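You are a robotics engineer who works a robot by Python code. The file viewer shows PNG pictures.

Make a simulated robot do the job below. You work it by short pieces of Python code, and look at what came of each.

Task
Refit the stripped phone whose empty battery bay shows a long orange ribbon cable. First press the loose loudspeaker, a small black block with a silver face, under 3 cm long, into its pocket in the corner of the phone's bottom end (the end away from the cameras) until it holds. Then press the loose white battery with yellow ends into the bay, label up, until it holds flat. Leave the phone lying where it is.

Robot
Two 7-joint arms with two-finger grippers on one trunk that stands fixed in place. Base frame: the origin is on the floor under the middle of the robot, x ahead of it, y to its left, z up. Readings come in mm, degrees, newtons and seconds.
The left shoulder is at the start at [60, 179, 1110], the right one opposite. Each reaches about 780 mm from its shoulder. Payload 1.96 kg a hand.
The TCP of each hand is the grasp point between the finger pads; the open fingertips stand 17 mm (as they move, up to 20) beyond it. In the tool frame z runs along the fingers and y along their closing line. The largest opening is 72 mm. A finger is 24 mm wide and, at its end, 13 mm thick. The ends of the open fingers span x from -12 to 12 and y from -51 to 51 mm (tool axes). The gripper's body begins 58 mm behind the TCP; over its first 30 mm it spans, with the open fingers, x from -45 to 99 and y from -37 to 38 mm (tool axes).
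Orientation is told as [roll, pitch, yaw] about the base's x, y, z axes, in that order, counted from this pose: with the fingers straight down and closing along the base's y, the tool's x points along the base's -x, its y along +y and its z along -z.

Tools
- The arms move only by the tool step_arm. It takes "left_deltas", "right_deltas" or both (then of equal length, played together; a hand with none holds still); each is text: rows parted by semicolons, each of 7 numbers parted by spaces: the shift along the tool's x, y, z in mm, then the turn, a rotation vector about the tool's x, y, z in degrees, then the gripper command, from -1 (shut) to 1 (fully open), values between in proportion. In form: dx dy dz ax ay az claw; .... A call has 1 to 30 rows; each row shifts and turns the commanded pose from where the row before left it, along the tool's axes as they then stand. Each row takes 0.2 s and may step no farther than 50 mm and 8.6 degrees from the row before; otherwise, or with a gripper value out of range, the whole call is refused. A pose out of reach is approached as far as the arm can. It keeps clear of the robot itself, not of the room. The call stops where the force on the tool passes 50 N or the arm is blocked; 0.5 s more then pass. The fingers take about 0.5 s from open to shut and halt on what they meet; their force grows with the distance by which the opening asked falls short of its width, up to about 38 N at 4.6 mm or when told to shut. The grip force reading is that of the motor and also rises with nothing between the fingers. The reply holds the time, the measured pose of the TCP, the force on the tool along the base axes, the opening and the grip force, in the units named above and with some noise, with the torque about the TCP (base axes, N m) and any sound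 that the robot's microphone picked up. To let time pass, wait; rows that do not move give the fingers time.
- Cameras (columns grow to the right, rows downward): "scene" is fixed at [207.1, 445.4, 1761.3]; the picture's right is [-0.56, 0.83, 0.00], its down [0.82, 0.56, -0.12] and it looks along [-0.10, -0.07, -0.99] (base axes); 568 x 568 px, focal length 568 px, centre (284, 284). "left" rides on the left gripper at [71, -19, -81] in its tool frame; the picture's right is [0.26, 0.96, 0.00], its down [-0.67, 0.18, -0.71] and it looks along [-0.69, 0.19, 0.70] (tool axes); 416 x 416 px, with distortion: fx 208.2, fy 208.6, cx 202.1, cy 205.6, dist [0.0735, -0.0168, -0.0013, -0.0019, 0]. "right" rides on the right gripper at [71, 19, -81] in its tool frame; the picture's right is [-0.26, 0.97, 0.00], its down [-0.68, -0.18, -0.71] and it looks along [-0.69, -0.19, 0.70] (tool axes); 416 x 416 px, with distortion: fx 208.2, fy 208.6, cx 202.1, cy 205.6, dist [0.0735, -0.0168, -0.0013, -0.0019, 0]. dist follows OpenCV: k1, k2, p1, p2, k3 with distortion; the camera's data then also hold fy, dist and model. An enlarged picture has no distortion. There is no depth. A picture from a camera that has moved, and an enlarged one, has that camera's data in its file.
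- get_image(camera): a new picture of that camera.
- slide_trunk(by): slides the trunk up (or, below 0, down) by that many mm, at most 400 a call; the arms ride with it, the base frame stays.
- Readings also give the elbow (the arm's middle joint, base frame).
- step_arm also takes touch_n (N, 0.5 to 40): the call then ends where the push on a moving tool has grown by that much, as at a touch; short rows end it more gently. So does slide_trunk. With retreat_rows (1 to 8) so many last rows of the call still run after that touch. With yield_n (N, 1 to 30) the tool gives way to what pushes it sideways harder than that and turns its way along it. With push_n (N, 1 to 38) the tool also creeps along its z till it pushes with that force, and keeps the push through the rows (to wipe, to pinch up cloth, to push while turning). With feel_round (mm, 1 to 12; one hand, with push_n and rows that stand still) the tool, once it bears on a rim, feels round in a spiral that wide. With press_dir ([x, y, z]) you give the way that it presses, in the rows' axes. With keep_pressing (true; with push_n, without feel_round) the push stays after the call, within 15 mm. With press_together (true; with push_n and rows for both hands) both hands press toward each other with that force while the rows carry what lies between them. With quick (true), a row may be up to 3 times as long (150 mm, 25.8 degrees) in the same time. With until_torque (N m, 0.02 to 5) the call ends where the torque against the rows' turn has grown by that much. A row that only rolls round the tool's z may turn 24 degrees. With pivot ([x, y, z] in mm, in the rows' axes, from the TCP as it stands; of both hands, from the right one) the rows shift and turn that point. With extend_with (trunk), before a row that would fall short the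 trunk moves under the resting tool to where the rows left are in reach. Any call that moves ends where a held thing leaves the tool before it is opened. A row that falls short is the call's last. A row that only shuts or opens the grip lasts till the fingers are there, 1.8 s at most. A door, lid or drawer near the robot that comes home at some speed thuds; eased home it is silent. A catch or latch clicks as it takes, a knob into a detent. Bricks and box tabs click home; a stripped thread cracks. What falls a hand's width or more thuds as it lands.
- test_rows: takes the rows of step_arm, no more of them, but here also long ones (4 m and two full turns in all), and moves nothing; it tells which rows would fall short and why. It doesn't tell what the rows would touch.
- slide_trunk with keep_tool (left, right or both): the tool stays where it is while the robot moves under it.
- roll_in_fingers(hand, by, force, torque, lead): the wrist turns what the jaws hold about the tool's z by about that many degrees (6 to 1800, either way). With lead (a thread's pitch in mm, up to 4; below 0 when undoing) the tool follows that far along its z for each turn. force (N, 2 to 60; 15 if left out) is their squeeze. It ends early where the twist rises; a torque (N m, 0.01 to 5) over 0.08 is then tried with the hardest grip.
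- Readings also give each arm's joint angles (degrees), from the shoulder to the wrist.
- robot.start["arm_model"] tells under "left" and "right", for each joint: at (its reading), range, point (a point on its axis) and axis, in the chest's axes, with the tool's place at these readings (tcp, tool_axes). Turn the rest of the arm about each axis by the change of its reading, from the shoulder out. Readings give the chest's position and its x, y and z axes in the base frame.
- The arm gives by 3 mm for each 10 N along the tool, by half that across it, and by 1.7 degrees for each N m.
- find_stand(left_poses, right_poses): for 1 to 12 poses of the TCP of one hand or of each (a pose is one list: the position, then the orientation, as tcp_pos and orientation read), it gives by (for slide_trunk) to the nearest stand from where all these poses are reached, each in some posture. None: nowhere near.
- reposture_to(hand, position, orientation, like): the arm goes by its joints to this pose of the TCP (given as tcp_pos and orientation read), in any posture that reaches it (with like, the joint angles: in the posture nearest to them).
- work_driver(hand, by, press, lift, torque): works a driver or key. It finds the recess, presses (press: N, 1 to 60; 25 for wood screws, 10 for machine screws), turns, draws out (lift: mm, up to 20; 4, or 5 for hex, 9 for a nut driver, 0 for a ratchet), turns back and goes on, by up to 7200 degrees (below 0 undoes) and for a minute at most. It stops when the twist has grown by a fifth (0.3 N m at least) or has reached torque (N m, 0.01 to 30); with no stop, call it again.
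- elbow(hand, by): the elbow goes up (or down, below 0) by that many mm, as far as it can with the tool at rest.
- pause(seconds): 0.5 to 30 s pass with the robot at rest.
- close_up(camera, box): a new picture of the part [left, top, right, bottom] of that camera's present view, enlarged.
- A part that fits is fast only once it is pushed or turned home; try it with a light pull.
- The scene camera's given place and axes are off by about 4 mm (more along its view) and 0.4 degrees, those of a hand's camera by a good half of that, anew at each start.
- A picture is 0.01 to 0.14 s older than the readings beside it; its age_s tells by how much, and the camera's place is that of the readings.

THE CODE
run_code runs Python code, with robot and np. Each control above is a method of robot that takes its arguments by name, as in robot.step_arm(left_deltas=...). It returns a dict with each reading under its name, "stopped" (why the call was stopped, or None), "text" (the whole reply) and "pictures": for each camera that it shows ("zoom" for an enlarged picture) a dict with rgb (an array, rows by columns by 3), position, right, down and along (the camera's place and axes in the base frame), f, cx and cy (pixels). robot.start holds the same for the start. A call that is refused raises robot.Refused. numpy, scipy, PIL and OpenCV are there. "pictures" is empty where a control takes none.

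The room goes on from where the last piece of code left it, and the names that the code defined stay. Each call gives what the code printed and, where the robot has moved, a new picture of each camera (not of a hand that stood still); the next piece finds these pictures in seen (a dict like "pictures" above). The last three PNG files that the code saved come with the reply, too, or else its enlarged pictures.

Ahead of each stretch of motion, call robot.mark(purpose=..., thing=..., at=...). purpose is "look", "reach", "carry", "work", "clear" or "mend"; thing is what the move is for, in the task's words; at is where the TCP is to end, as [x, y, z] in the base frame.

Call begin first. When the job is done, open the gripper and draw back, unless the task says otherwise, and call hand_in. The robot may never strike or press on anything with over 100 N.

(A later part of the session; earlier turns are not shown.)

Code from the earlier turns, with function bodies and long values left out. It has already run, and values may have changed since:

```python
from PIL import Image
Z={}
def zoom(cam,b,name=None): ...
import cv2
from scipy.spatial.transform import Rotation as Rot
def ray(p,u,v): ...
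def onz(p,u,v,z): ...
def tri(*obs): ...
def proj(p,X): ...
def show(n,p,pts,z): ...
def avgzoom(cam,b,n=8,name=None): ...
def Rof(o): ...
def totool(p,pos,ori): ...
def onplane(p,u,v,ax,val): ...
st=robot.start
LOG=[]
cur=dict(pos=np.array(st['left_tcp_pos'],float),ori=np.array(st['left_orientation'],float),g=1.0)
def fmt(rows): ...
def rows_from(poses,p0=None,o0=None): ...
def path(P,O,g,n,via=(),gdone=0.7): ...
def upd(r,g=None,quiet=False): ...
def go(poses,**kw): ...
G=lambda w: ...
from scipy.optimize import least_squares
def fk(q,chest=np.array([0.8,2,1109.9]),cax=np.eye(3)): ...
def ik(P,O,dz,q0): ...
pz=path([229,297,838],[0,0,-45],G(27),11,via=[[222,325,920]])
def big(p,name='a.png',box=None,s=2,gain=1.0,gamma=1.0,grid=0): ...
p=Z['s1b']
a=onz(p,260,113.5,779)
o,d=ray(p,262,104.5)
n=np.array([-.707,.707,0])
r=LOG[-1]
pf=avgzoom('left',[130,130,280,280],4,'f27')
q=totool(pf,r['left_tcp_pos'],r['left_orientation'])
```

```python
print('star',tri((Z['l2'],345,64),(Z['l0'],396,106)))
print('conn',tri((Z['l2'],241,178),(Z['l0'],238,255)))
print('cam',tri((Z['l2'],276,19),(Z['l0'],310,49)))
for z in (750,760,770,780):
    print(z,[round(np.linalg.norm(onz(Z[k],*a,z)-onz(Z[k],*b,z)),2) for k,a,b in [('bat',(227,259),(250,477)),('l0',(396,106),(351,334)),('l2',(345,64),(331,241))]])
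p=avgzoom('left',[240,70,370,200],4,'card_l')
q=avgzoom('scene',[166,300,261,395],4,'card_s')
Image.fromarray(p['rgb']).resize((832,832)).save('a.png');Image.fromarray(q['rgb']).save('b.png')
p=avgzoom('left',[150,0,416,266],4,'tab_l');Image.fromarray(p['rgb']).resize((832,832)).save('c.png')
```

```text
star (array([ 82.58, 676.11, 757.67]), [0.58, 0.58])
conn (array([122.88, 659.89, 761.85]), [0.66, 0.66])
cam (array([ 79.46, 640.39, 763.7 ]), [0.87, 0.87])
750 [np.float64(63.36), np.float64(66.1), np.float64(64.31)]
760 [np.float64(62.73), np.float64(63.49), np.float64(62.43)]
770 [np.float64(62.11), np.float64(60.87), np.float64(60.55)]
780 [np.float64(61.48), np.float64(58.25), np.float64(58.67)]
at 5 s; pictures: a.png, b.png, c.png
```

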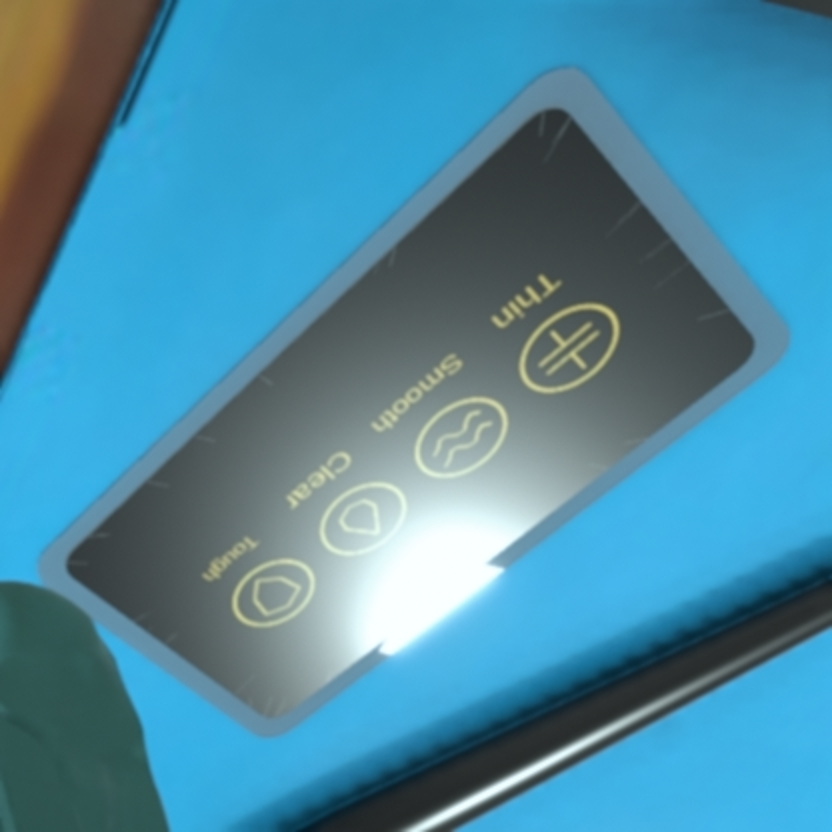

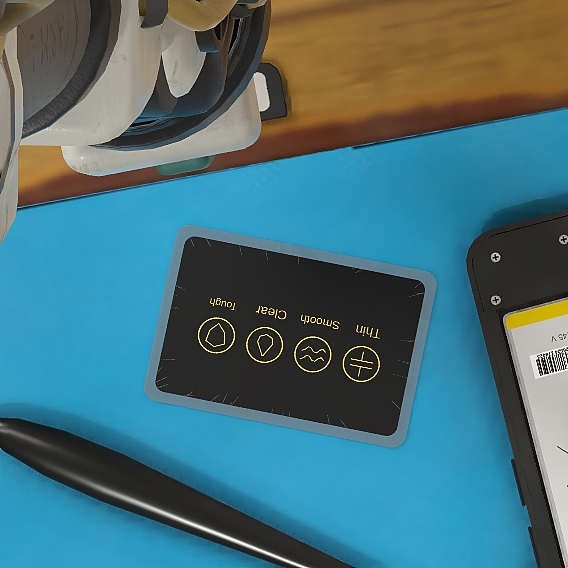

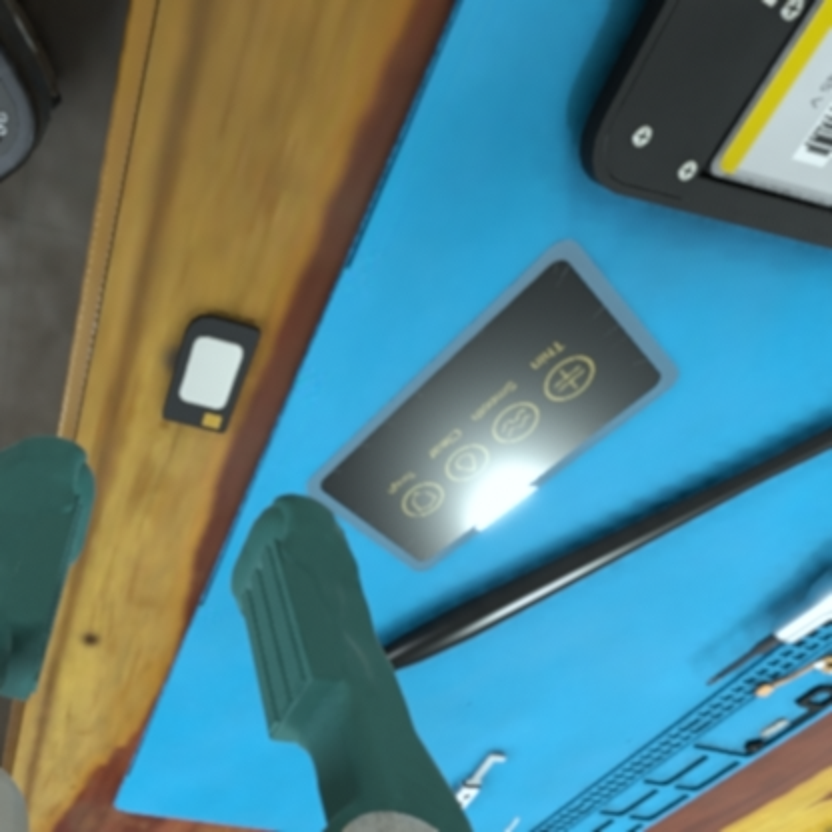

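```python
OBS=[]  # (point, picture, view, u, v, sigma px)
def add(view,p,d,s=1,sig=1.0):
    for k,(u,v) in d.items(): OBS.append((k,p,view,u/s,v/s,sig))
add('S',Z['ph'],dict(bigcam=(325.5,470),smallcam=(269,475)))
add('S',Z['bat'],dict(star=(227,259),conn=(118,350)))
add('S',Z['spk2'],dict(gold=(191.5,339),silver=(288,284)),sig=2)
add('S',Z['card_s'],dict(c1=(216.5,335.5),c2=(264.5,345),c3=(312.5,354.5),c4=(361,364),sc1=(495.5,257.5),sc2=(496,300.5),sc3=(563,239.5),mat=(353,147.5)))
add('L0',Z['l0'],dict(bigcam=(310,49),smallcam=(223,87),star=(396,106),conn=(238,255)))
add('L1',Z['l2'],dict(bigcam=(276,19),smallcam=(216,48),star=(345,64),conn=(241,178)))
add('L2',Z['s1b'],dict(gold=(212,288),silver=(210,200)),sig=1.5)
add('L2',Z['card_l'],dict(c1=(273,594),c2=(363,519),c3=(461,438),c4=(569,349)),2)
add('L2',Z['tab_l'],dict(sc1=(642,136),sc2=(687,171),sc3=(792,8),mat=(347,267)),2)
add('L0',st['pictures']['left'],dict(c1=(43,145),c2=(54,144.5),c3=(66,143.5),c4=(78,142.5)),sig=3)
def corr(p,d,e=None):
    # d: mount error in camera axes (mm,deg); e: per-view error in base axes
    q=dict(p);M=np.array([p['right'],p['down'],p['along']],float).T
    pos=np.array(p['position'],float)+M@d[:3];M=M@Rot.from_rotvec(d[3:],degrees=True).as_matrix()
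    if e is not None: pos=pos+e[:3];M=Rot.from_rotvec(e[3:],degrees=True).as_matrix()@M
    q['position']=pos;q['right'],q['down'],q['along']=M.T
    return q
EXTRA=[]
def BA(verbose=True):
    global PT,DS,DL,EV
    names=sorted({o[0] for o in OBS});views=sorted({o[2] for o in OBS}-{'S'})
    X0=[]
    for n in names:
        o=[o for o in OBS if o[0]==n][-1];X0+=list(onz(o[1],o[3],o[4],760))
    nrm=[]
    for k,p,v,u,w,s in OBS:
        o,d=ray(p,u,w);nrm.append(np.array([d@p['right'],d@p['down']])/(d@p['along']))
    x0=np.r_[np.zeros(12+6*len(views)),X0]
    def un(x): return x[:6],x[6:12],dict(zip(views,x[12:12+6*len(views)].reshape(-1,6))),dict(zip(names,x[12+6*len(views):].reshape(-1,3)))
    def f(x):
        ds,dl,ev,P=un(x);res=[];C={}
        for (k,p,v,u,w,s),nn in zip(OBS,nrm):
            if v not in C: C[v]=corr(p,ds) if v=='S' else corr(p,dl,ev[v])
            q=C[v];d=P[k]-q['position']
            res+=list((np.array([d@q['right'],d@q['down']])/(d@q['along'])-nn)*p['f']/s)
        res+=list(ds/[4,4,7,.4,.4,.4])+list(dl/[2,2,3,.25,.25,.25])
        for v in views: res+=list(ev[v]/[.3,.3,.3,.1,.1,.1])
        for e in EXTRA: res+=list(e(ds,dl,ev,P))
        return np.array(res)
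    s=least_squares(f,x0,loss='soft_l1',f_scale=2);DS,DL,EV,PT=un(s.x)
    sd=np.sqrt(np.diag(np.linalg.pinv(s.jac.T@s.jac)));a,b,c,d=un(sd)
    if verbose:
        print('DS',DS,a);print('DL',DL,b)
        for v in views: print(v,EV[v])
        for n in names: print(n,PT[n],d[n])
        rr=np.hypot(*s.fun[:2*len(OBS)].reshape(-1,2).T);print('rms',rr.std(),[(o[0],o[2],round(x,1)) for o,x in zip(OBS,rr) if x>1.5])
BA()
```

```text
DS [-0.34  3.8  -0.03 -0.29  0.31  0.21] [3.54 3.95 5.33 0.24 0.22 0.25]
DL [-0.88  0.54  0.84 -0.4   0.07 -0.15] [1.52 1.77 2.63 0.28 0.22 0.22]
L0 [-0.09  0.07  0.07  0.05  0.04  0.05]
L1 [ 0.09 -0.03 -0.06 -0.04 -0.06  0.01]
L2 [-0.02 -0.04 -0.01 -0.02 -0.02 -0.03]
bigcam [ 82.64 637.38 768.31] [2.1  2.76 4.64]
c1 [294.41 337.68 760.54] [2.64 1.69 3.3 ]
c2 [288.84 350.98 760.29] [2.6  1.67 3.27]
c3 [283.26 364.24 760.18] [2.57 1.65 3.25]
c4 [277.62 377.55 760.16] [2.53 1.64 3.23]
conn [125.41 658.8  763.55] [2.14 2.85 4.37]
gold [243.82 298.11 760.58] [2.36 1.63 3.44]
mat [227.12 339.47 759.1 ] [2.26 1.54 3.57]
sc1 [230.03 393.03 766.84] [2.25 1.55 3.21]
sc2 [240.28 400.1  766.85] [2.31 1.58 3.19]
sc3 [215.78 406.03 783.76] [2.16 1.57 3.14]
silver [232.97 303.39 759.8 ] [2.3 1.6 3.5]
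smallcam [ 94.46 622.51 767.95] [2.05 2.67 4.81]
star [ 85.63 671.09 764.45] [2.15 2.96 4.39]
rms 0.7608837806243934 [('sc3', 'S', np.float64(4.6)), ('sc3', 'L2', np.float64(2.1))]
at 5 s; pictures: none, as the robot has not moved
```

```python
OBS[:]=[o for o in OBS if o[0]!='sc3'];BA()
def sym(q,a,b):
    o,d1=ray(q,*a);_,d2=ray(q,*b);M=np.diag([-1,1,1.])
    t=np.linalg.lstsq(np.c_[d1,-M@d2],M@o-o,rcond=None)[0];return o+t[0]*d1
r=LOG[-1]
q=totool(corr(Z['f27'],DL),r['left_tcp_pos'],r['left_orientation'])
print('27 distal',sym(q,(293,127.5),(263,177.5)),'prox',sym(q,(323,248.5),(288.5,298.5)))
for uv in [(585,185),(560,215),(535,260),(510,315)]: print(onplane(q,uv[0]/2,uv[1]/2,1,12))
q=totool(corr(Z['fr'],DL),st['left_tcp_pos'],st['left_orientation'])
print('72 distal',sym(q,(198,80),(155,148)),'prox',sym(q,(190,200),(143,258)))
S=show('spk',corr(Z['s1b'],DL,EV['L2']),[(174,93),(302.5,124.5),(236,313),(119.5,283.5)],PT['silver'][2])
c=S.mean(0)
robot.mark(purpose='reach',thing='loudspeaker',at=[float(c[0]),float(c[1]),777])
r=go(path([c[0],c[1],796],[0,0,-44.6],G(27),4))
p=avgzoom('left',[170,110,250,190],6,'s2');p['r']=r;big(p,gamma=.7)
```

```text
DS [ 1.    2.48  0.84 -0.35  0.26  0.27] [3.55 3.75 5.33 0.23 0.22 0.25]
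DL [-0.62  0.81  1.34 -0.23  0.04 -0.17] [1.5  1.79 2.65 0.24 0.22 0.22]
L0 [-0.11  0.05  0.07  0.04  0.05  0.06]
L1 [ 0.12 -0.02 -0.05 -0.04 -0.08 -0.  ]
L2 [-0.01 -0.04 -0.01 -0.01  0.   -0.03]
bigcam [ 82.42 637.4  767.94] [2.1  2.74 4.68]
c1 [293.76 337.71 760.88] [2.64 1.68 3.32]
c2 [288.23 350.97 760.65] [2.61 1.66 3.3 ]
c3 [282.69 364.18 760.54] [2.57 1.64 3.28]
c4 [277.1  377.44 760.5 ] [2.54 1.63 3.26]
conn [125.18 658.79 763.04] [2.14 2.83 4.41]
gold [243.17 298.42 761.63] [2.36 1.61 3.45]
mat [226.56 339.59 760.3 ] [2.26 1.53 3.6 ]
sc1 [229.66 392.91 767.19] [2.25 1.54 3.25]
sc2 [239.89 399.98 767.12] [2.31 1.57 3.23]
silver [232.33 303.72 761.11] [2.3  1.58 3.52]
smallcam [ 94.24 622.52 767.58] [2.05 2.65 4.84]
star [ 85.41 671.1  764.03] [2.15 2.94 4.43]
rms 0.2799572509012938 []
27 distal [ 7.07 16.53  9.63] prox [  7.02  17.97 -20.39]
[16.88 12.    5.73]
[11.58 12.    8.4 ]
[ 5.25 12.    9.56]
[-1.98 12.    9.58]
72 distal [ 8.28 34.94  6.04] prox [  7.25  27.59 -20.44]
spk
[[218.25 306.04 761.11]
 [229.53 318.03 761.11]
 [248.44 299.46 761.11]
 [236.53 287.71 761.11]]
  len 16.5 ang 46.7
  len 26.5 ang -44.5
  len 16.7 ang -135.4
  len 25.9 ang 134.9
 mean [233.19 302.81 761.11]
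t: 6.1
left_tcp_pos: [233.3, 302.9, 795.5]
left_orientation: [-0.3, -0.1, -44.7]
left_force: [-0.5, -0.2, 0.1]
left_moment: [0.01, 0.01, -0.03]
left_width: 27.1
left_grip_force: 0.0
left_joint angles: [35.2, 61.6, -0.3, 132.2, -2.0, -13.7, -78.2]
left_elbow: [266.1, 326.2, 1294.9]
left joints allow a turn about the tool's z of: [180.0, -360.0]
chest position: [2.4, 1.4, 1199.9]
at 6 s; pictures: scene, left, a.png
```

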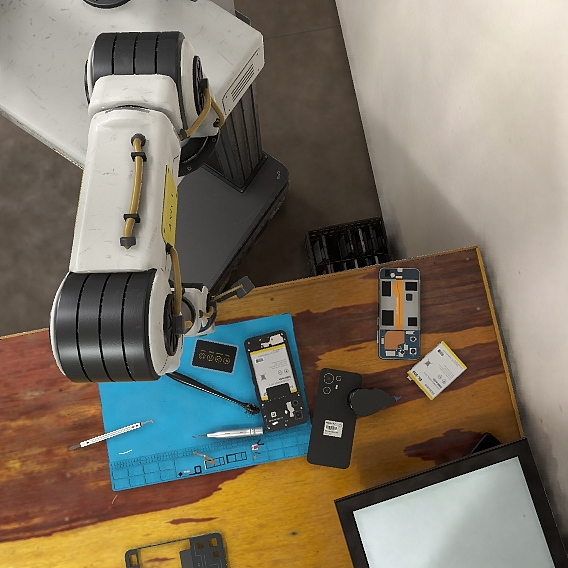

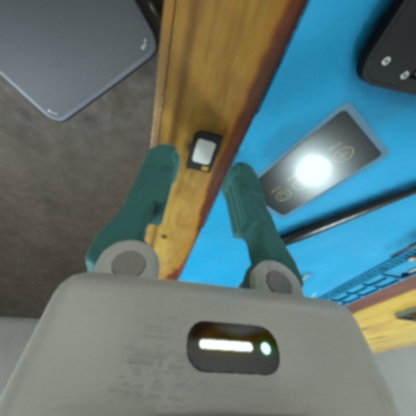

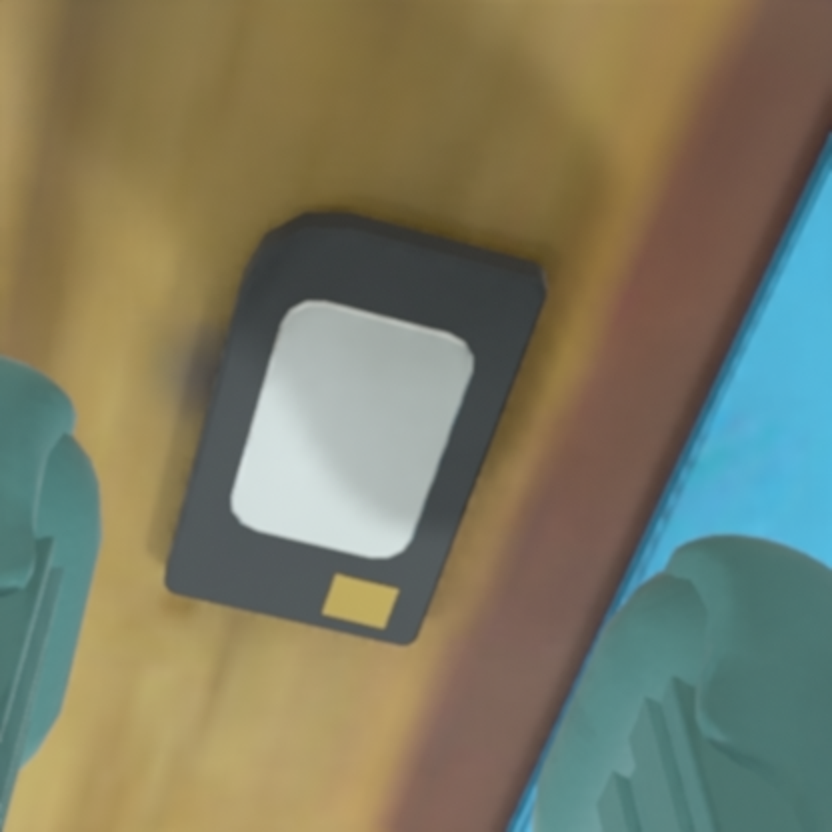

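```python
def centroid(p,seed,tol=None,fn=None):
    im=p['avg'] if 'avg' in p else p['rgb'].astype(float)
    m=fn(im).astype(np.uint8);n,l=cv2.connectedComponents(m);mm=l==l[int(seed[1]),int(seed[0])]
    v,u=np.nonzero(mm);P=np.array([onz(p,a,b,760) for a,b in zip(u[::1],v[::1])])
    w=((P-p['position'])@p['along'])**3
    return tuple(proj(p,(P*w[:,None]).sum(0)/w.sum()))
gold=lambda im:(im[...,0]-im[...,2]>45)
silv=lambda im:(im[...,2]>105)
OBS[:]=[o for o in OBS if o[0] not in('gold','silver')]
for v,k,g,s_,sg in [('S','spk2',(191,339),(288,284),2),('L2','s1b',(212,288),(210,200),.7),('L3','s2',(180,300),(176,215),.7)]:
    d=dict(gold=centroid(Z[k],g,fn=gold),silver=centroid(Z[k],s_,fn=silv));print(d);add(v,Z[k],d,sig=sg)
p=avgzoom('left',[200,20,416,236],4,'tab3');big(p)
```

```text
{'gold': (np.float64(191.05125240915982), np.float64(339.0399579482712)), 'silver': (np.float64(287.5619141926127), np.float64(283.69449575188315))}
{'gold': (np.float64(211.37830129934662), np.float64(287.8084672923923)), 'silver': (np.float64(208.7847677384839), np.float64(201.78267732115887))}
{'gold': (np.float64(179.6568084873604), np.float64(300.4034802498923)), 'silver': (np.float64(173.66893756116056), np.float64(217.8416021162763))}
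at 6 s; pictures: a.png
```

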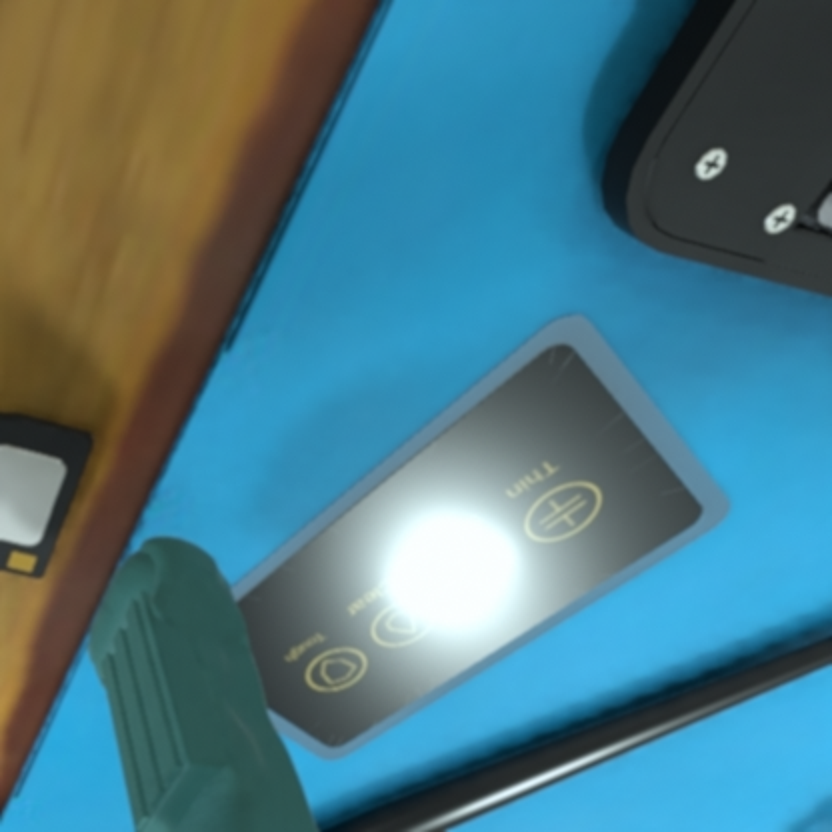

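```python
add('L3',Z['tab3'],dict(c1=(336,669),c4=(563,512),sc1=(711,164),sc2=(780,219),mat=(228,350)),2)
BA()
q=corr(Z['s2'],DL,EV['L3']);zs=PT['gold'][2]
S=show('spk',q,[(130,106),(274,142.5),(207.5,323.5),(81,295.5)],zs)
r=Z['s2']['r'];R=Rof(r['left_orientation']);T=lambda X:(np.array(X)-r['left_tcp_pos'])@R
print(T(S),T(S.mean(0)))
q=corr(Z['tab3'],DL,EV['L3'])
for uv in [(222,345),(150,492),(90,615)]: print('mat edge',T(onz(q,uv[0]/2,uv[1]/2,zs-3)))
pf=Z['f27'];r2=Z['s1']['r'];q=totool(corr(pf,DL),r2['left_tcp_pos'],r2['left_orientation'])
for uv in [(274,170),(508,320),(110,105),(700,235),(725,305)]: print(uv,onplane(q,uv[0]/2,uv[1]/2,2,14),onplane(q,uv[0]/2,uv[1]/2,2,18))
```

```text
DS [ 0.87  2.53  1.74 -0.32  0.28  0.26] [3.54 3.73 4.9  0.23 0.21 0.24]
DL [-0.45  0.74  0.83 -0.23  0.01 -0.18] [1.46 1.77 2.49 0.23 0.21 0.21]
L0 [-0.12  0.05  0.08  0.05  0.05  0.06]
L1 [ 0.12 -0.03 -0.06 -0.04 -0.08 -0.  ]
L2 [-0.04 -0.08  0.03 -0.02  0.01 -0.04]
L3 [ 0.03  0.05 -0.04  0.   -0.01  0.  ]
bigcam [ 82.07 636.99 768.79] [2.02 2.6  4.5 ]
c1 [293.09 337.88 761.53] [2.29 1.62 2.93]
c2 [287.55 351.08 761.38] [2.27 1.61 2.95]
c3 [282.02 364.26 761.28] [2.25 1.6  2.94]
c4 [276.43 377.51 761.27] [2.22 1.58 2.91]
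conn [124.74 658.36 763.84] [2.02 2.67 4.22]
gold [242.63 298.58 762.18] [2.04 1.53 2.9 ]
mat [225.97 339.77 761.61] [1.99 1.48 2.99]
sc1 [229.13 392.89 768.04] [2.   1.49 2.86]
sc2 [239.31 399.96 768.03] [2.04 1.52 2.85]
silver [231.71 303.81 762.33] [2.   1.51 2.91]
smallcam [ 93.86 622.13 768.46] [1.96 2.52 4.66]
star [ 85.05 670.65 764.82] [2.06 2.78 4.25]
rms 0.25884865958608755 []
spk
[[217.17 306.35 762.18]
 [228.82 318.34 762.18]
 [247.58 299.99 762.18]
 [235.88 288.01 762.18]]
  len 16.7 ang 45.8
  len 26.2 ang -44.4
  len 16.7 ang -134.3
  len 26.2 ang 135.6
 mean [232.36 303.17 762.18]
[[ 13.95  -8.72  33.34]
 [ 14.11   8.    33.26]
 [-12.13   8.15  33.3 ]
 [-12.25  -8.59  33.39]] [ 0.92 -0.29 33.32]
mat edge [30.78 21.04 36.16]
mat edge [ 6.64 20.22 36.2 ]
mat edge [-19.6   19.37  36.26]
(274, 170) [  5.8  -13.89  14.  ] [  3.08 -13.67  18.  ]
(508, 320) [-6.03 13.68 14.  ] [-9.25 15.08 18.  ]
(110, 105) [  8.65 -29.52  14.  ] [  6.06 -29.96  18.  ]
(700, 235) [ 9.6  28.39 14.  ] [ 7.05 30.42 18.  ]
(725, 305) [ 2.01 34.96 14.  ] [-0.87 37.27 18.  ]
at 6 s; pictures: none, as the robot has not moved
```

```python
c=S.mean(0);O=[0,0,-44.4];R=Rof(O)
tg=c+R[:,1]*(-1.1)
zz=[792,788.5,785.5,783.5]+list(np.arange(782.5,772,-1.0))
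r=go([([tg[0],tg[1],z],O,G(22)) for z in zz],touch_n=2.5)
p=avgzoom('left',[150,120,250,220],6,'s3');p['r']=r;big(p,gamma=.7)
print(tg)
```

```text
t: 8.9
left_tcp_pos: [231.6, 303.1, 780.4]
left_orientation: [0.3, -0.2, -44.0]
left_force: [-0.7, -0.3, 1.1]
left_moment: [0.0, -0.02, 0.0]
left_width: 22.0
left_grip_force: 0.6
left_joint angles: [35.5, 65.6, -0.4, 130.0, -2.1, -15.9, -77.7]
left_elbow: [269.9, 329.8, 1281.9]
left joints allow a turn about the tool's z of: [180.0, -360.0]
chest position: [2.3, 1.2, 1199.8]
stopped in row 11 (left hand): the force on the tool changed by as much as was asked; the commanded pose now lies on the row's line, as far along as the tool got
[231.59 302.39 762.18]
at 9 s; pictures: scene, left, a.png
```

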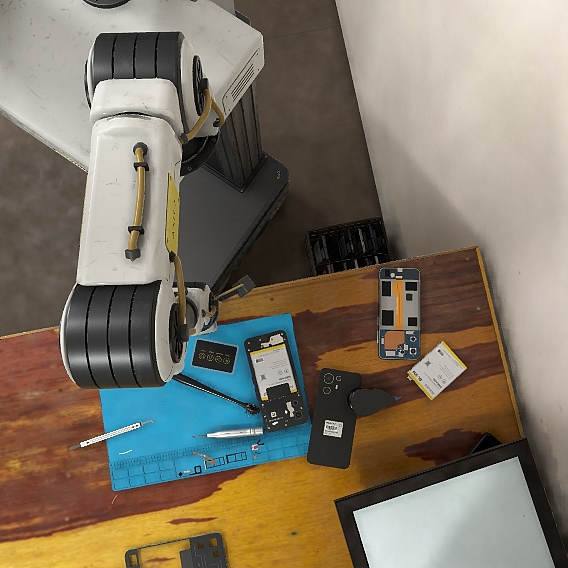

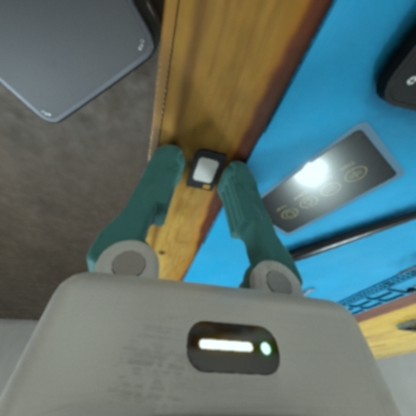

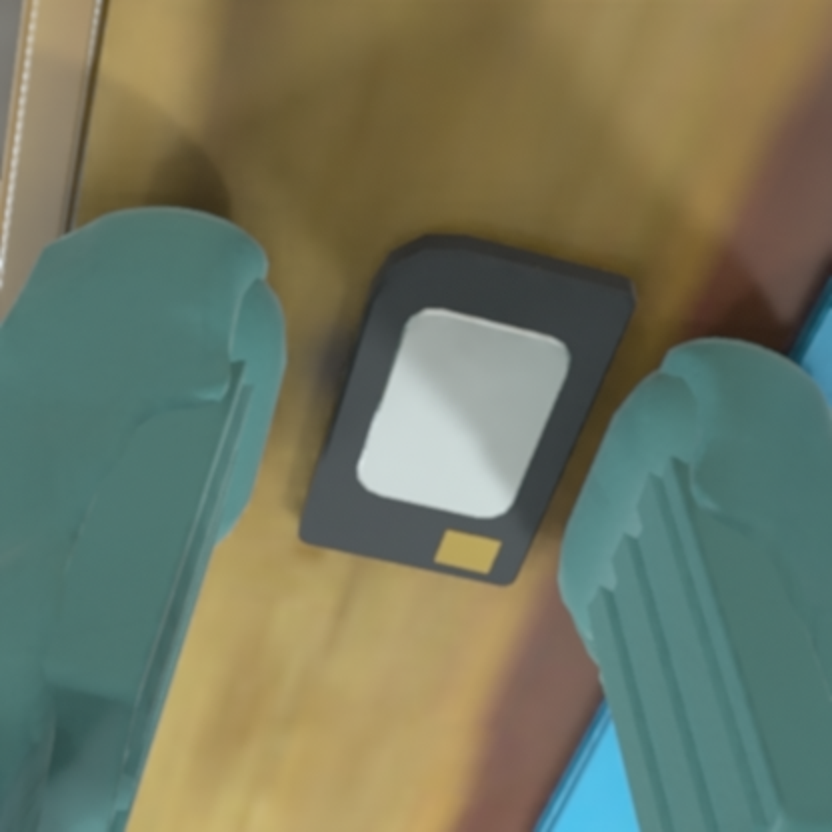

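```python
def still(g,n,**kw): return upd(robot.step_arm(left_deltas=fmt([[0]*6+[g]]*n),**kw),g)
r=still(G(18.8),5,push_n=2)
r=still(G(14.2),4)
p=avgzoom('left',[150,120,250,220],6,'s4');p['r']=r;big(p,gamma=.7)
```

```text
t: 10.0
left_tcp_pos: [232.5, 302.6, 779.4]
left_orientation: [0.0, -0.2, -44.0]
left_force: [0.0, -0.1, 2.5]
left_mean force: [0.3, -0.04, 1.59]
left_moment: [-0.02, -0.02, 0.02]
left_width: 19.3
left_grip_force: 0.2
left_joint angles: [35.4, 65.7, -0.4, 129.8, -2.0, -15.7, -77.6]
left_elbow: [272.9, 330.3, 1281.6]
left joints allow a turn about the tool's z of: [180.0, -360.0]
chest position: [2.3, 1.0, 1199.9]
t: 11.8
left_tcp_pos: [232.5, 302.1, 780.3]
left_orientation: [0.0, -0.2, -44.0]
left_force: [1.3, 0.6, 6.4]
left_mean force: [0.53, -0.24, 5.52]
left_moment: [0.08, -0.04, -0.02]
left_width: 14.1
left_grip_force: 0.1
left_joint angles: [35.4, 65.5, -0.4, 129.9, -2.1, -15.5, -77.6]
left_elbow: [272.8, 327.2, 1279.7]
left joints allow a turn about the tool's z of: [180.0, -360.0]
chest position: [2.2, 0.9, 1199.9]
at 12 s; pictures: scene, left, a.png
```

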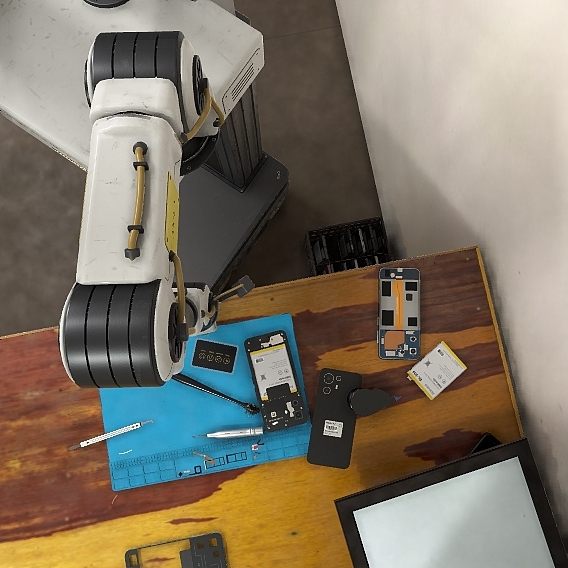

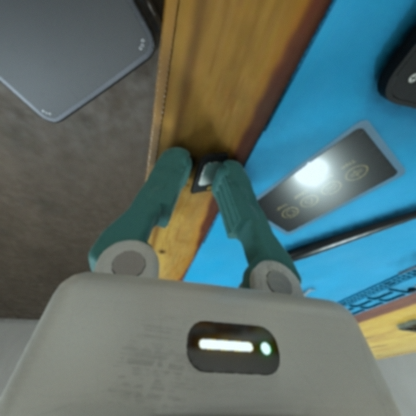

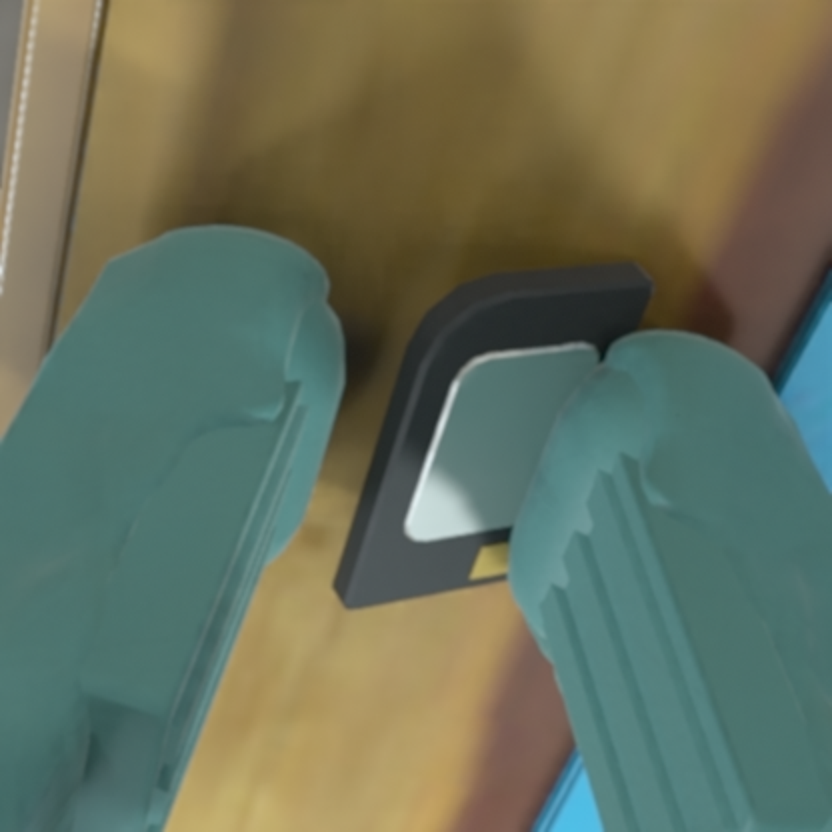

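```python
r3=Z['s3']['r'];q3=totool(corr(Z['s3'],DL),r3['left_tcp_pos'],r3['left_orientation'])
r4=Z['s4']['r'];q4=totool(corr(Z['s4'],DL),r4['left_tcp_pos'],r4['left_orientation'])
print(q3['position'],q4['position'])
L_,W_=13.25,8.35
def pnp(q,M,uv,x0,free=None):
    M=np.array(M,float);uv=np.array(uv,float)
    def pts(x):
        m=M.copy();m[:,2]*=x[6];return Rot.from_rotvec(x[3:6],degrees=True).apply(m)+x[:3]
    s=least_squares(lambda x:np.r_[(proj(q,pts(x))-uv).ravel(),0.01*(x-x0)],np.array(x0,float));print('pose',s.x,'res',np.abs(s.fun).max());return pts(s.x)
print(pnp(q3,[(L_,W_,0),(-L_,W_,0),(-L_,-W_,0),(L_,-W_,0),(L_,W_,1)],np.array([(640,293),(511,588),(296,541),(392,235),(632,279)])/2,[0,0,17,0,0,0,3]))
print(pnp(q4,[(L_,W_,0),(L_,W_,1),(-L_,-W_,0),(-L_,-W_,1),(L_,-W_,0),(L_,-W_,1)],np.array([(653,285),(636,262),(345,609),(332,590),(446,303),(430,280)])/2,[0,0,17,0,0,0,3]))
for uv in [(345,365),(509,570)]: print(uv,[onplane(q4,uv[0]/2,uv[1]/2,2,z) for z in (12,15,18)])
p=avgzoom('left',[165,135,235,205],8,'s4b');big(p,gamma=.6)
p=avgzoom('right',[95,165,165,235],8,'rf1');q=avgzoom('right',[255,122,325,192],8,'rf2')
Image.fromarray(np.clip(np.hstack([p['avg'],q['avg']])*1.8,0,255).astype(np.uint8)).resize((1248,624),Image.BICUBIC).save('b.png')
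```

```text
[ 70.23 -19.19 -79.1 ] [ 69.3  -19.13 -79.5 ]
pose [-0.31  1.74 19.38  1.64 -0.71  0.95  1.94] res 1.23133433474419
[[ 12.8   10.3   19.79]
 [-13.7    9.87  19.45]
 [-13.42  -6.82  18.98]
 [ 13.08  -6.39  19.31]
 [ 12.77  10.25  21.72]]
pose [-1.42  4.4  17.14 30.38 -0.5   0.46  2.23] res 0.9220373564924671
[[ 11.75  11.67  21.5 ]
 [ 11.73  10.55  23.43]
 [-14.59  -2.88  12.78]
 [-14.6   -4.    14.71]
 [ 11.91  -2.73  13.06]
 [ 11.9   -3.86  14.98]]
(345, 365) [array([ 6.45, -7.84, 12.  ]), array([ 4.39, -7.47, 15.  ]), array([ 2.33, -7.1 , 18.  ])]
(509, 570) [array([-7.17,  7.13, 12.  ]), array([-9.68,  7.99, 15.  ]), array([-12.18,   8.85,  18.  ])]
at 12 s; pictures: a.png, b.png
```

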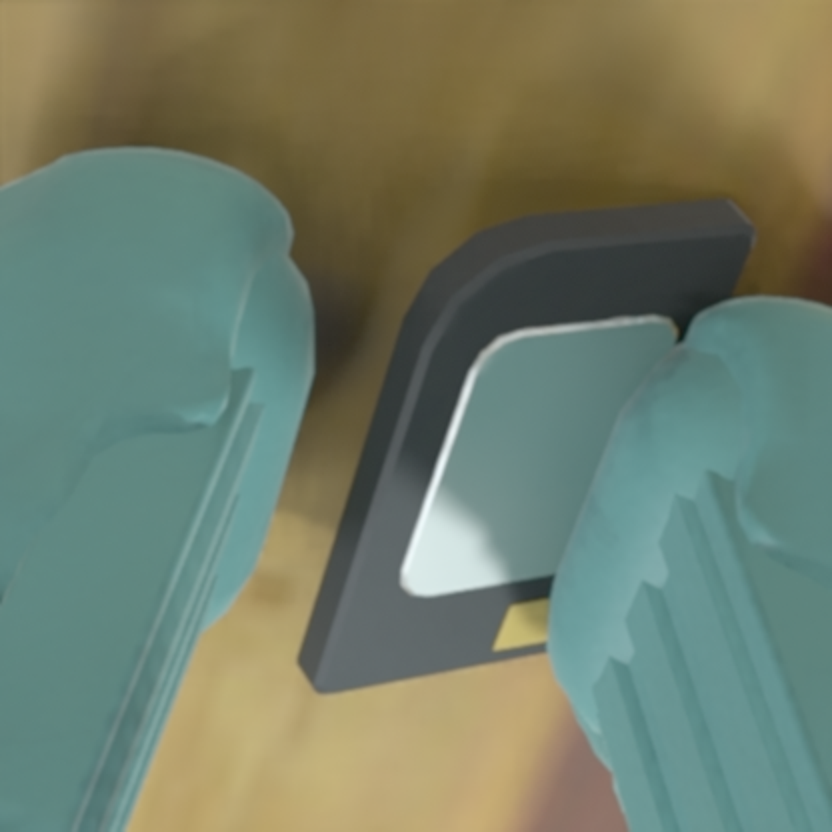

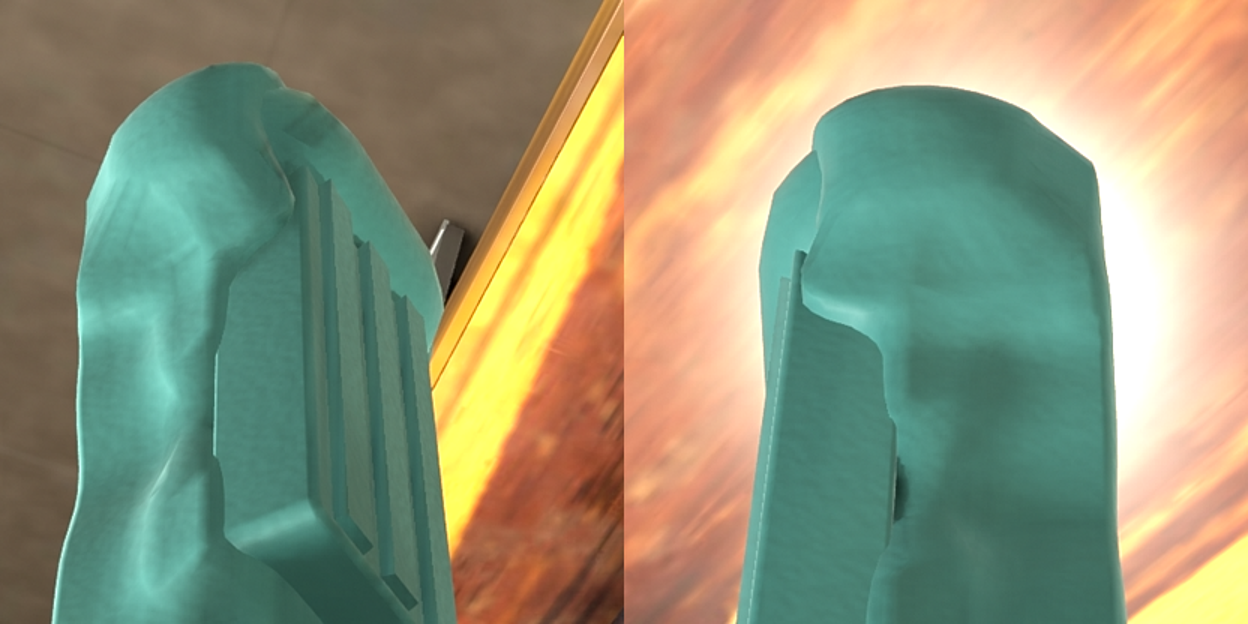

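```python
for k in('s2','s3','s4'):print(k,Z[k]['position'],Z[k]['r']['left_tcp_pos'])
robot.mark(purpose='mend',thing='loudspeaker',at=[232.5,303,790])
P=cur['pos'].copy()
r=go([(P+[0,0,dz],cur['ori'],G(14.2)) for dz in (1.5,4,8,11)])
p=avgzoom('left',[150,110,250,210],6,'s5');p['r']=r;big(p,gamma=.7)
```

```text
s2 [169.5 338.9 876.1] [233.3, 302.9, 795.5]
s3 [166.5 338.9 859.2] [231.6, 303.1, 780.4]
s4 [168.4 337.6 859.6] [232.5, 302.1, 780.3]
t: 13.0
left_tcp_pos: [233.1, 302.4, 790.2]
left_orientation: [-0.2, -0.2, -44.0]
left_force: [-0.4, -0.5, -0.3]
left_moment: [-0.02, -0.03, -0.01]
left_width: 14.1
left_grip_force: 0.0
left_joint angles: [35.4, 63.2, -0.4, 131.4, -2.2, -14.6, -77.4]
left_elbow: [268.3, 327.0, 1290.5]
left joints allow a turn about the tool's z of: [180.0, -360.0]
chest position: [2.3, 1.3, 1199.9]
at 13 s; pictures: scene, left, a.png
```

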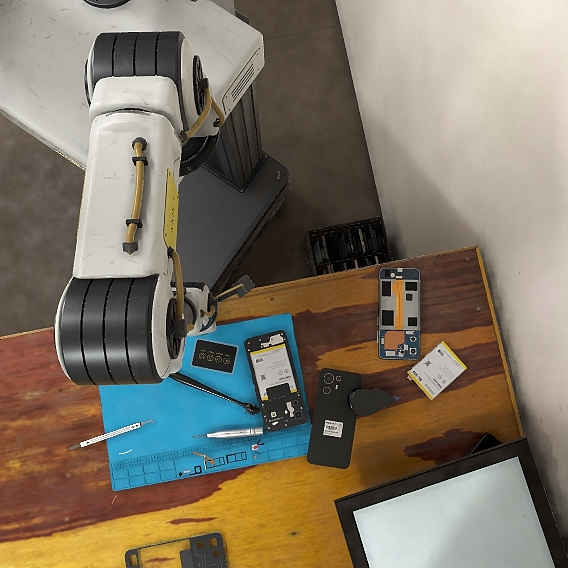

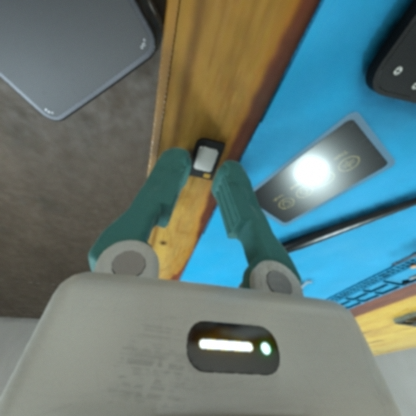

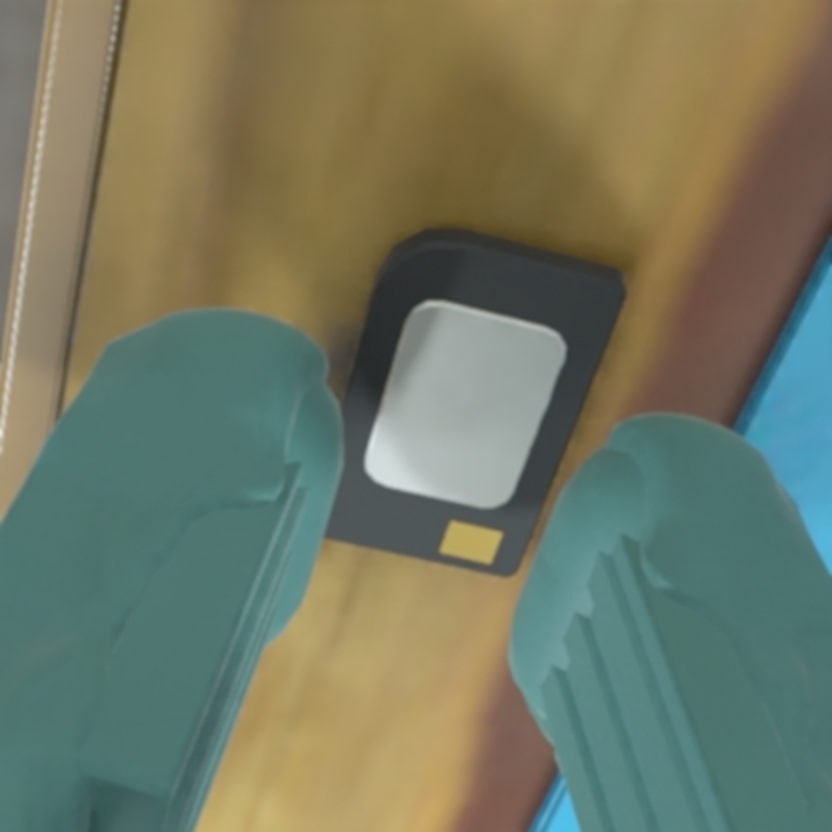

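```python
d=dict(gold5=centroid(Z['s5'],(236,271),fn=gold),silver5=centroid(Z['s5'],(233,200),fn=lambda im:(im[...,0]>75)&(im[...,2]>75)))
q=corr(Z['s5'],DL);print([onz(q,*uv,762.2) for uv in d.values()],PT['gold'],PT['silver'])
pm=avgzoom('left',[230,70,300,140],6,'matedge')
rows=[[0,0,0,0,0,-a,G(33)] for a in (8,17,20,20,17,7.8)]
print(robot.test_rows(left_deltas=fmt(rows))['text'])
robot.mark(purpose='mend',thing='loudspeaker',at=[232.5,303,779])
r=upd(robot.step_arm(left_deltas=fmt(rows)),G(33))
p=avgzoom('left',[150,110,250,210],6,'s6');p['r']=r;big(p,gamma=.7)
p=avgzoom('left',[70,110,350,390],4,'tab6');big(p,'b.png')
big(pm,'c.png',gamma=.7)
```

```text
[array([242.69, 298.09, 762.2 ]), array([231.75, 303.14, 762.2 ])] [242.63 298.58 762.18] [231.71 303.81 762.33]
every row is in reach
t: 14.6
left_tcp_pos: [231.6, 302.6, 788.8]
left_orientation: [-0.2, 0.3, 46.0]
left_force: [-0.3, 0.2, 0.4]
left_moment: [0.02, 0.01, -0.01]
left_width: 33.1
left_grip_force: 0.0
left_joint angles: [53.3, 64.9, 12.6, 131.6, 36.2, -19.4, -36.5]
left_elbow: [221.7, 378.9, 1284.1]
left joints allow a turn about the tool's z of: [270.0, -290.0]
chest position: [1.7, 0.8, 1199.7]
at 15 s; pictures: scene, left, a.png, b.png, c.png
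```

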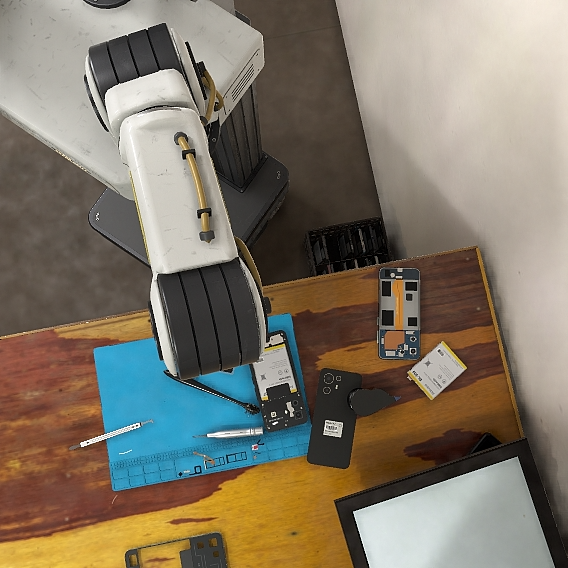

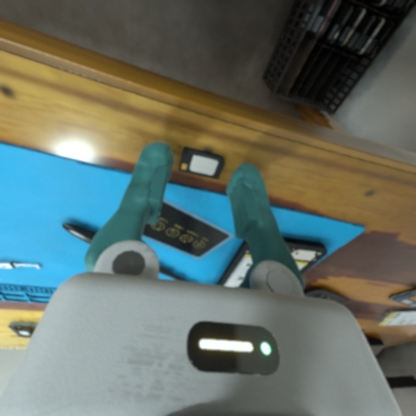

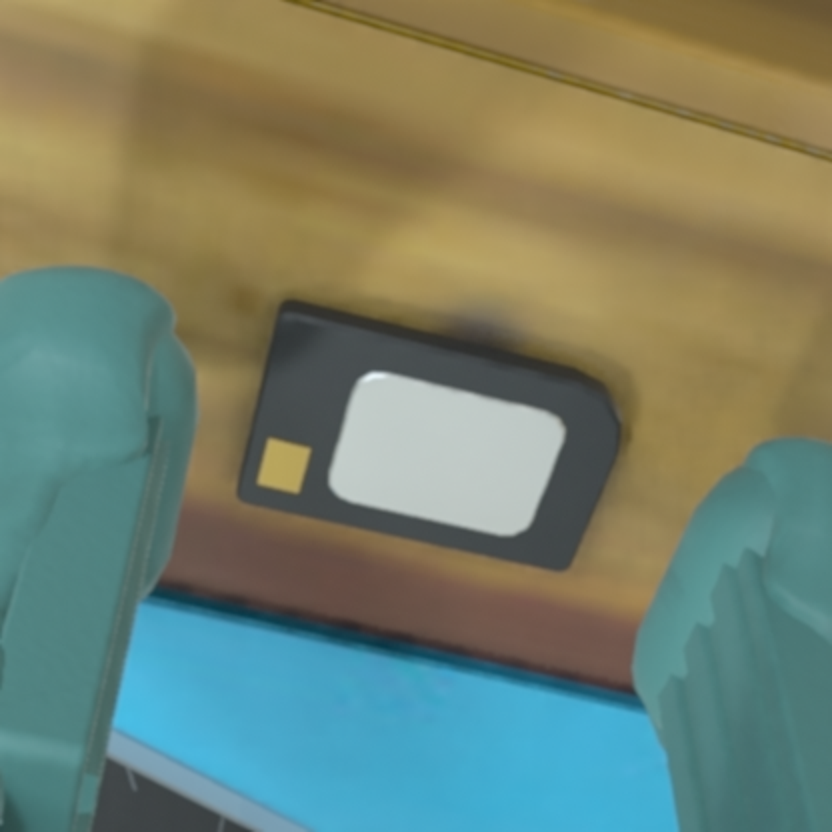

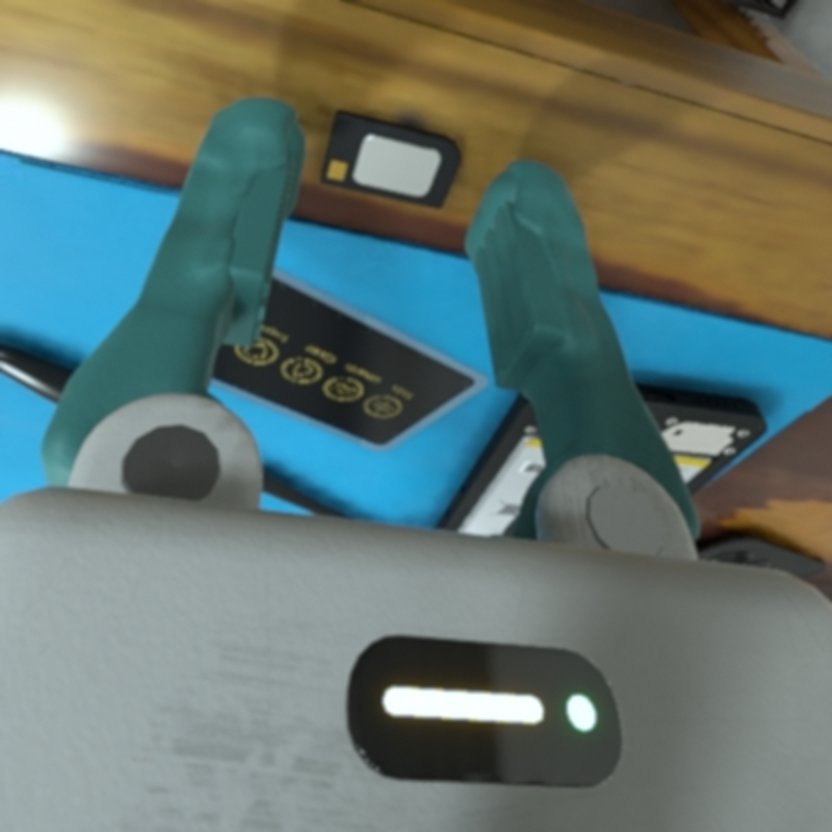

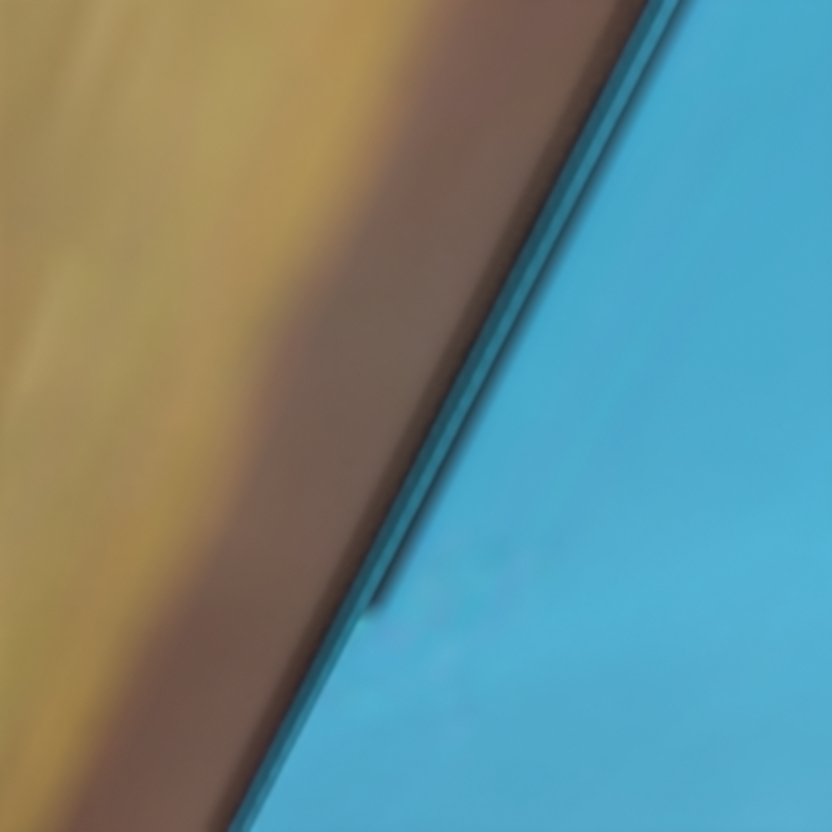

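```python
add('L5',Z['s5'],dict(gold5=d['gold5']),sig=.7)
add('L6',Z['s6'],dict(gold5=centroid(Z['s6'],(142,233),fn=gold)),sig=.7)
add('L6',Z['tab6'],dict(c1=(256,351),c2=(301,371),c3=(344,389),c4=(384,406)),2)
add('L5',LOG[-2]['pictures']['left'],dict(sc1=(403,72.5),sc2=(414,86)),sig=3)
add('L4',Z['s3'],dict(gold=centroid(Z['s3'],(234,276),fn=gold)),sig=.7)
OBS[:]=[o for o in OBS if not(o[2]=='L5' and o[0].startswith('sc'))]
import inspect
VS=np.array([.5,.5,.5,.18,.18,.18])
def BA(verbose=True):
    global PT,DS,DL,EV
    names=sorted({o[0] for o in OBS});views=sorted({o[2] for o in OBS}-{'S'})
    X0=[]
    for n in names:
        o=[o for o in OBS if o[0]==n][-1];X0+=list(onz(o[1],o[3],o[4],762))
    nrm=[]
    for k,p,v,u,w,s in OBS:
        o,d=ray(p,u,w);nrm.append(np.array([d@p['right'],d@p['down']])/(d@p['along']))
    x0=np.r_[np.zeros(12+6*len(views)),X0]
    def un(x): return x[:6],x[6:12],dict(zip(views,x[12:12+6*len(views)].reshape(-1,6))),dict(zip(names,x[12+6*len(views):].reshape(-1,3)))
    def f(x):
        ds,dl,ev,P=un(x);res=[];C={}
        for (k,p,v,u,w,s),nn in zip(OBS,nrm):
            if v not in C: C[v]=corr(p,ds) if v=='S' else corr(p,dl,ev[v])
            q=C[v];d=P[k]-q['position']
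            res+=list((np.array([d@q['right'],d@q['down']])/(d@q['along'])-nn)*p['f']/s)
        res+=list(ds/[4,4,7,.4,.4,.4])+list(dl/[2,2,3,.25,.25,.25])
        for v in views: res+=list(ev[v]/VS)
        for e in EXTRA: res+=list(e(ds,dl,ev,P))
        return np.array(res)
    s=least_squares(f,x0,loss='soft_l1',f_scale=2);DS,DL,EV,PT=un(s.x)
    sd=np.sqrt(np.diag(np.linalg.pinv(s.jac.T@s.jac)));a,b,c,d=un(sd)
    if verbose:
        print('DS',DS,a);print('DL',DL,b)
        for v in views: print(v,EV[v])
        for n in names: print(n,PT[n],d[n])
        rr=np.hypot(*s.fun[:2*len(OBS)].reshape(-1,2).T);print('rms',rr.std(),[(o[0],o[2],round(x,1)) for o,x in zip(OBS,rr) if x>1.5])
BA()
# mean mount of the left camera in the tool frame
def mount():
    Ps=[];Rs=[]
    for k,p in Z.items():
        if 'r' in p:
            q=totool(p,p['r']['left_tcp_pos'],p['r']['left_orientation']);Ps.append(q['position']);Rs.append(np.array([q['right'],q['down'],q['along']]).T)
    print(np.mean(Ps,0),np.std(Ps,0))
    return np.mean(Ps,0),Rot.from_matrix(Rs).mean().as_matrix()
MP,MR=mount()
def intool(p):
    q=dict(p);q['position']=MP;q['right'],q['down'],q['along']=MR.T;return corr(q,DL)
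q=intool(Z['s6']);print(q['position'])
S6=show('tool',q,np.array([(279,309),(637,392),(566,574),(235,499)])/2,cur['pos'][2]-PT['gold5'][2])
for uv in [(196,400),(633,670)]: print(uv,[onplane(q,uv[0]/2,uv[1]/2,2,z) for z in (12,15)])
```

```text
Traceback (most recent call last):
  File "code22", line 5, in <module>
    add('L5',LOG[-2]['pictures']['left'],dict(sc1=(403,72.5),sc2=(414,86)),sig=3)
             ~~~~~~~~~~~~~~~~~~~^^^^^^^^
KeyError: 'left'
at 15 s; pictures: none, as the robot has not moved
```

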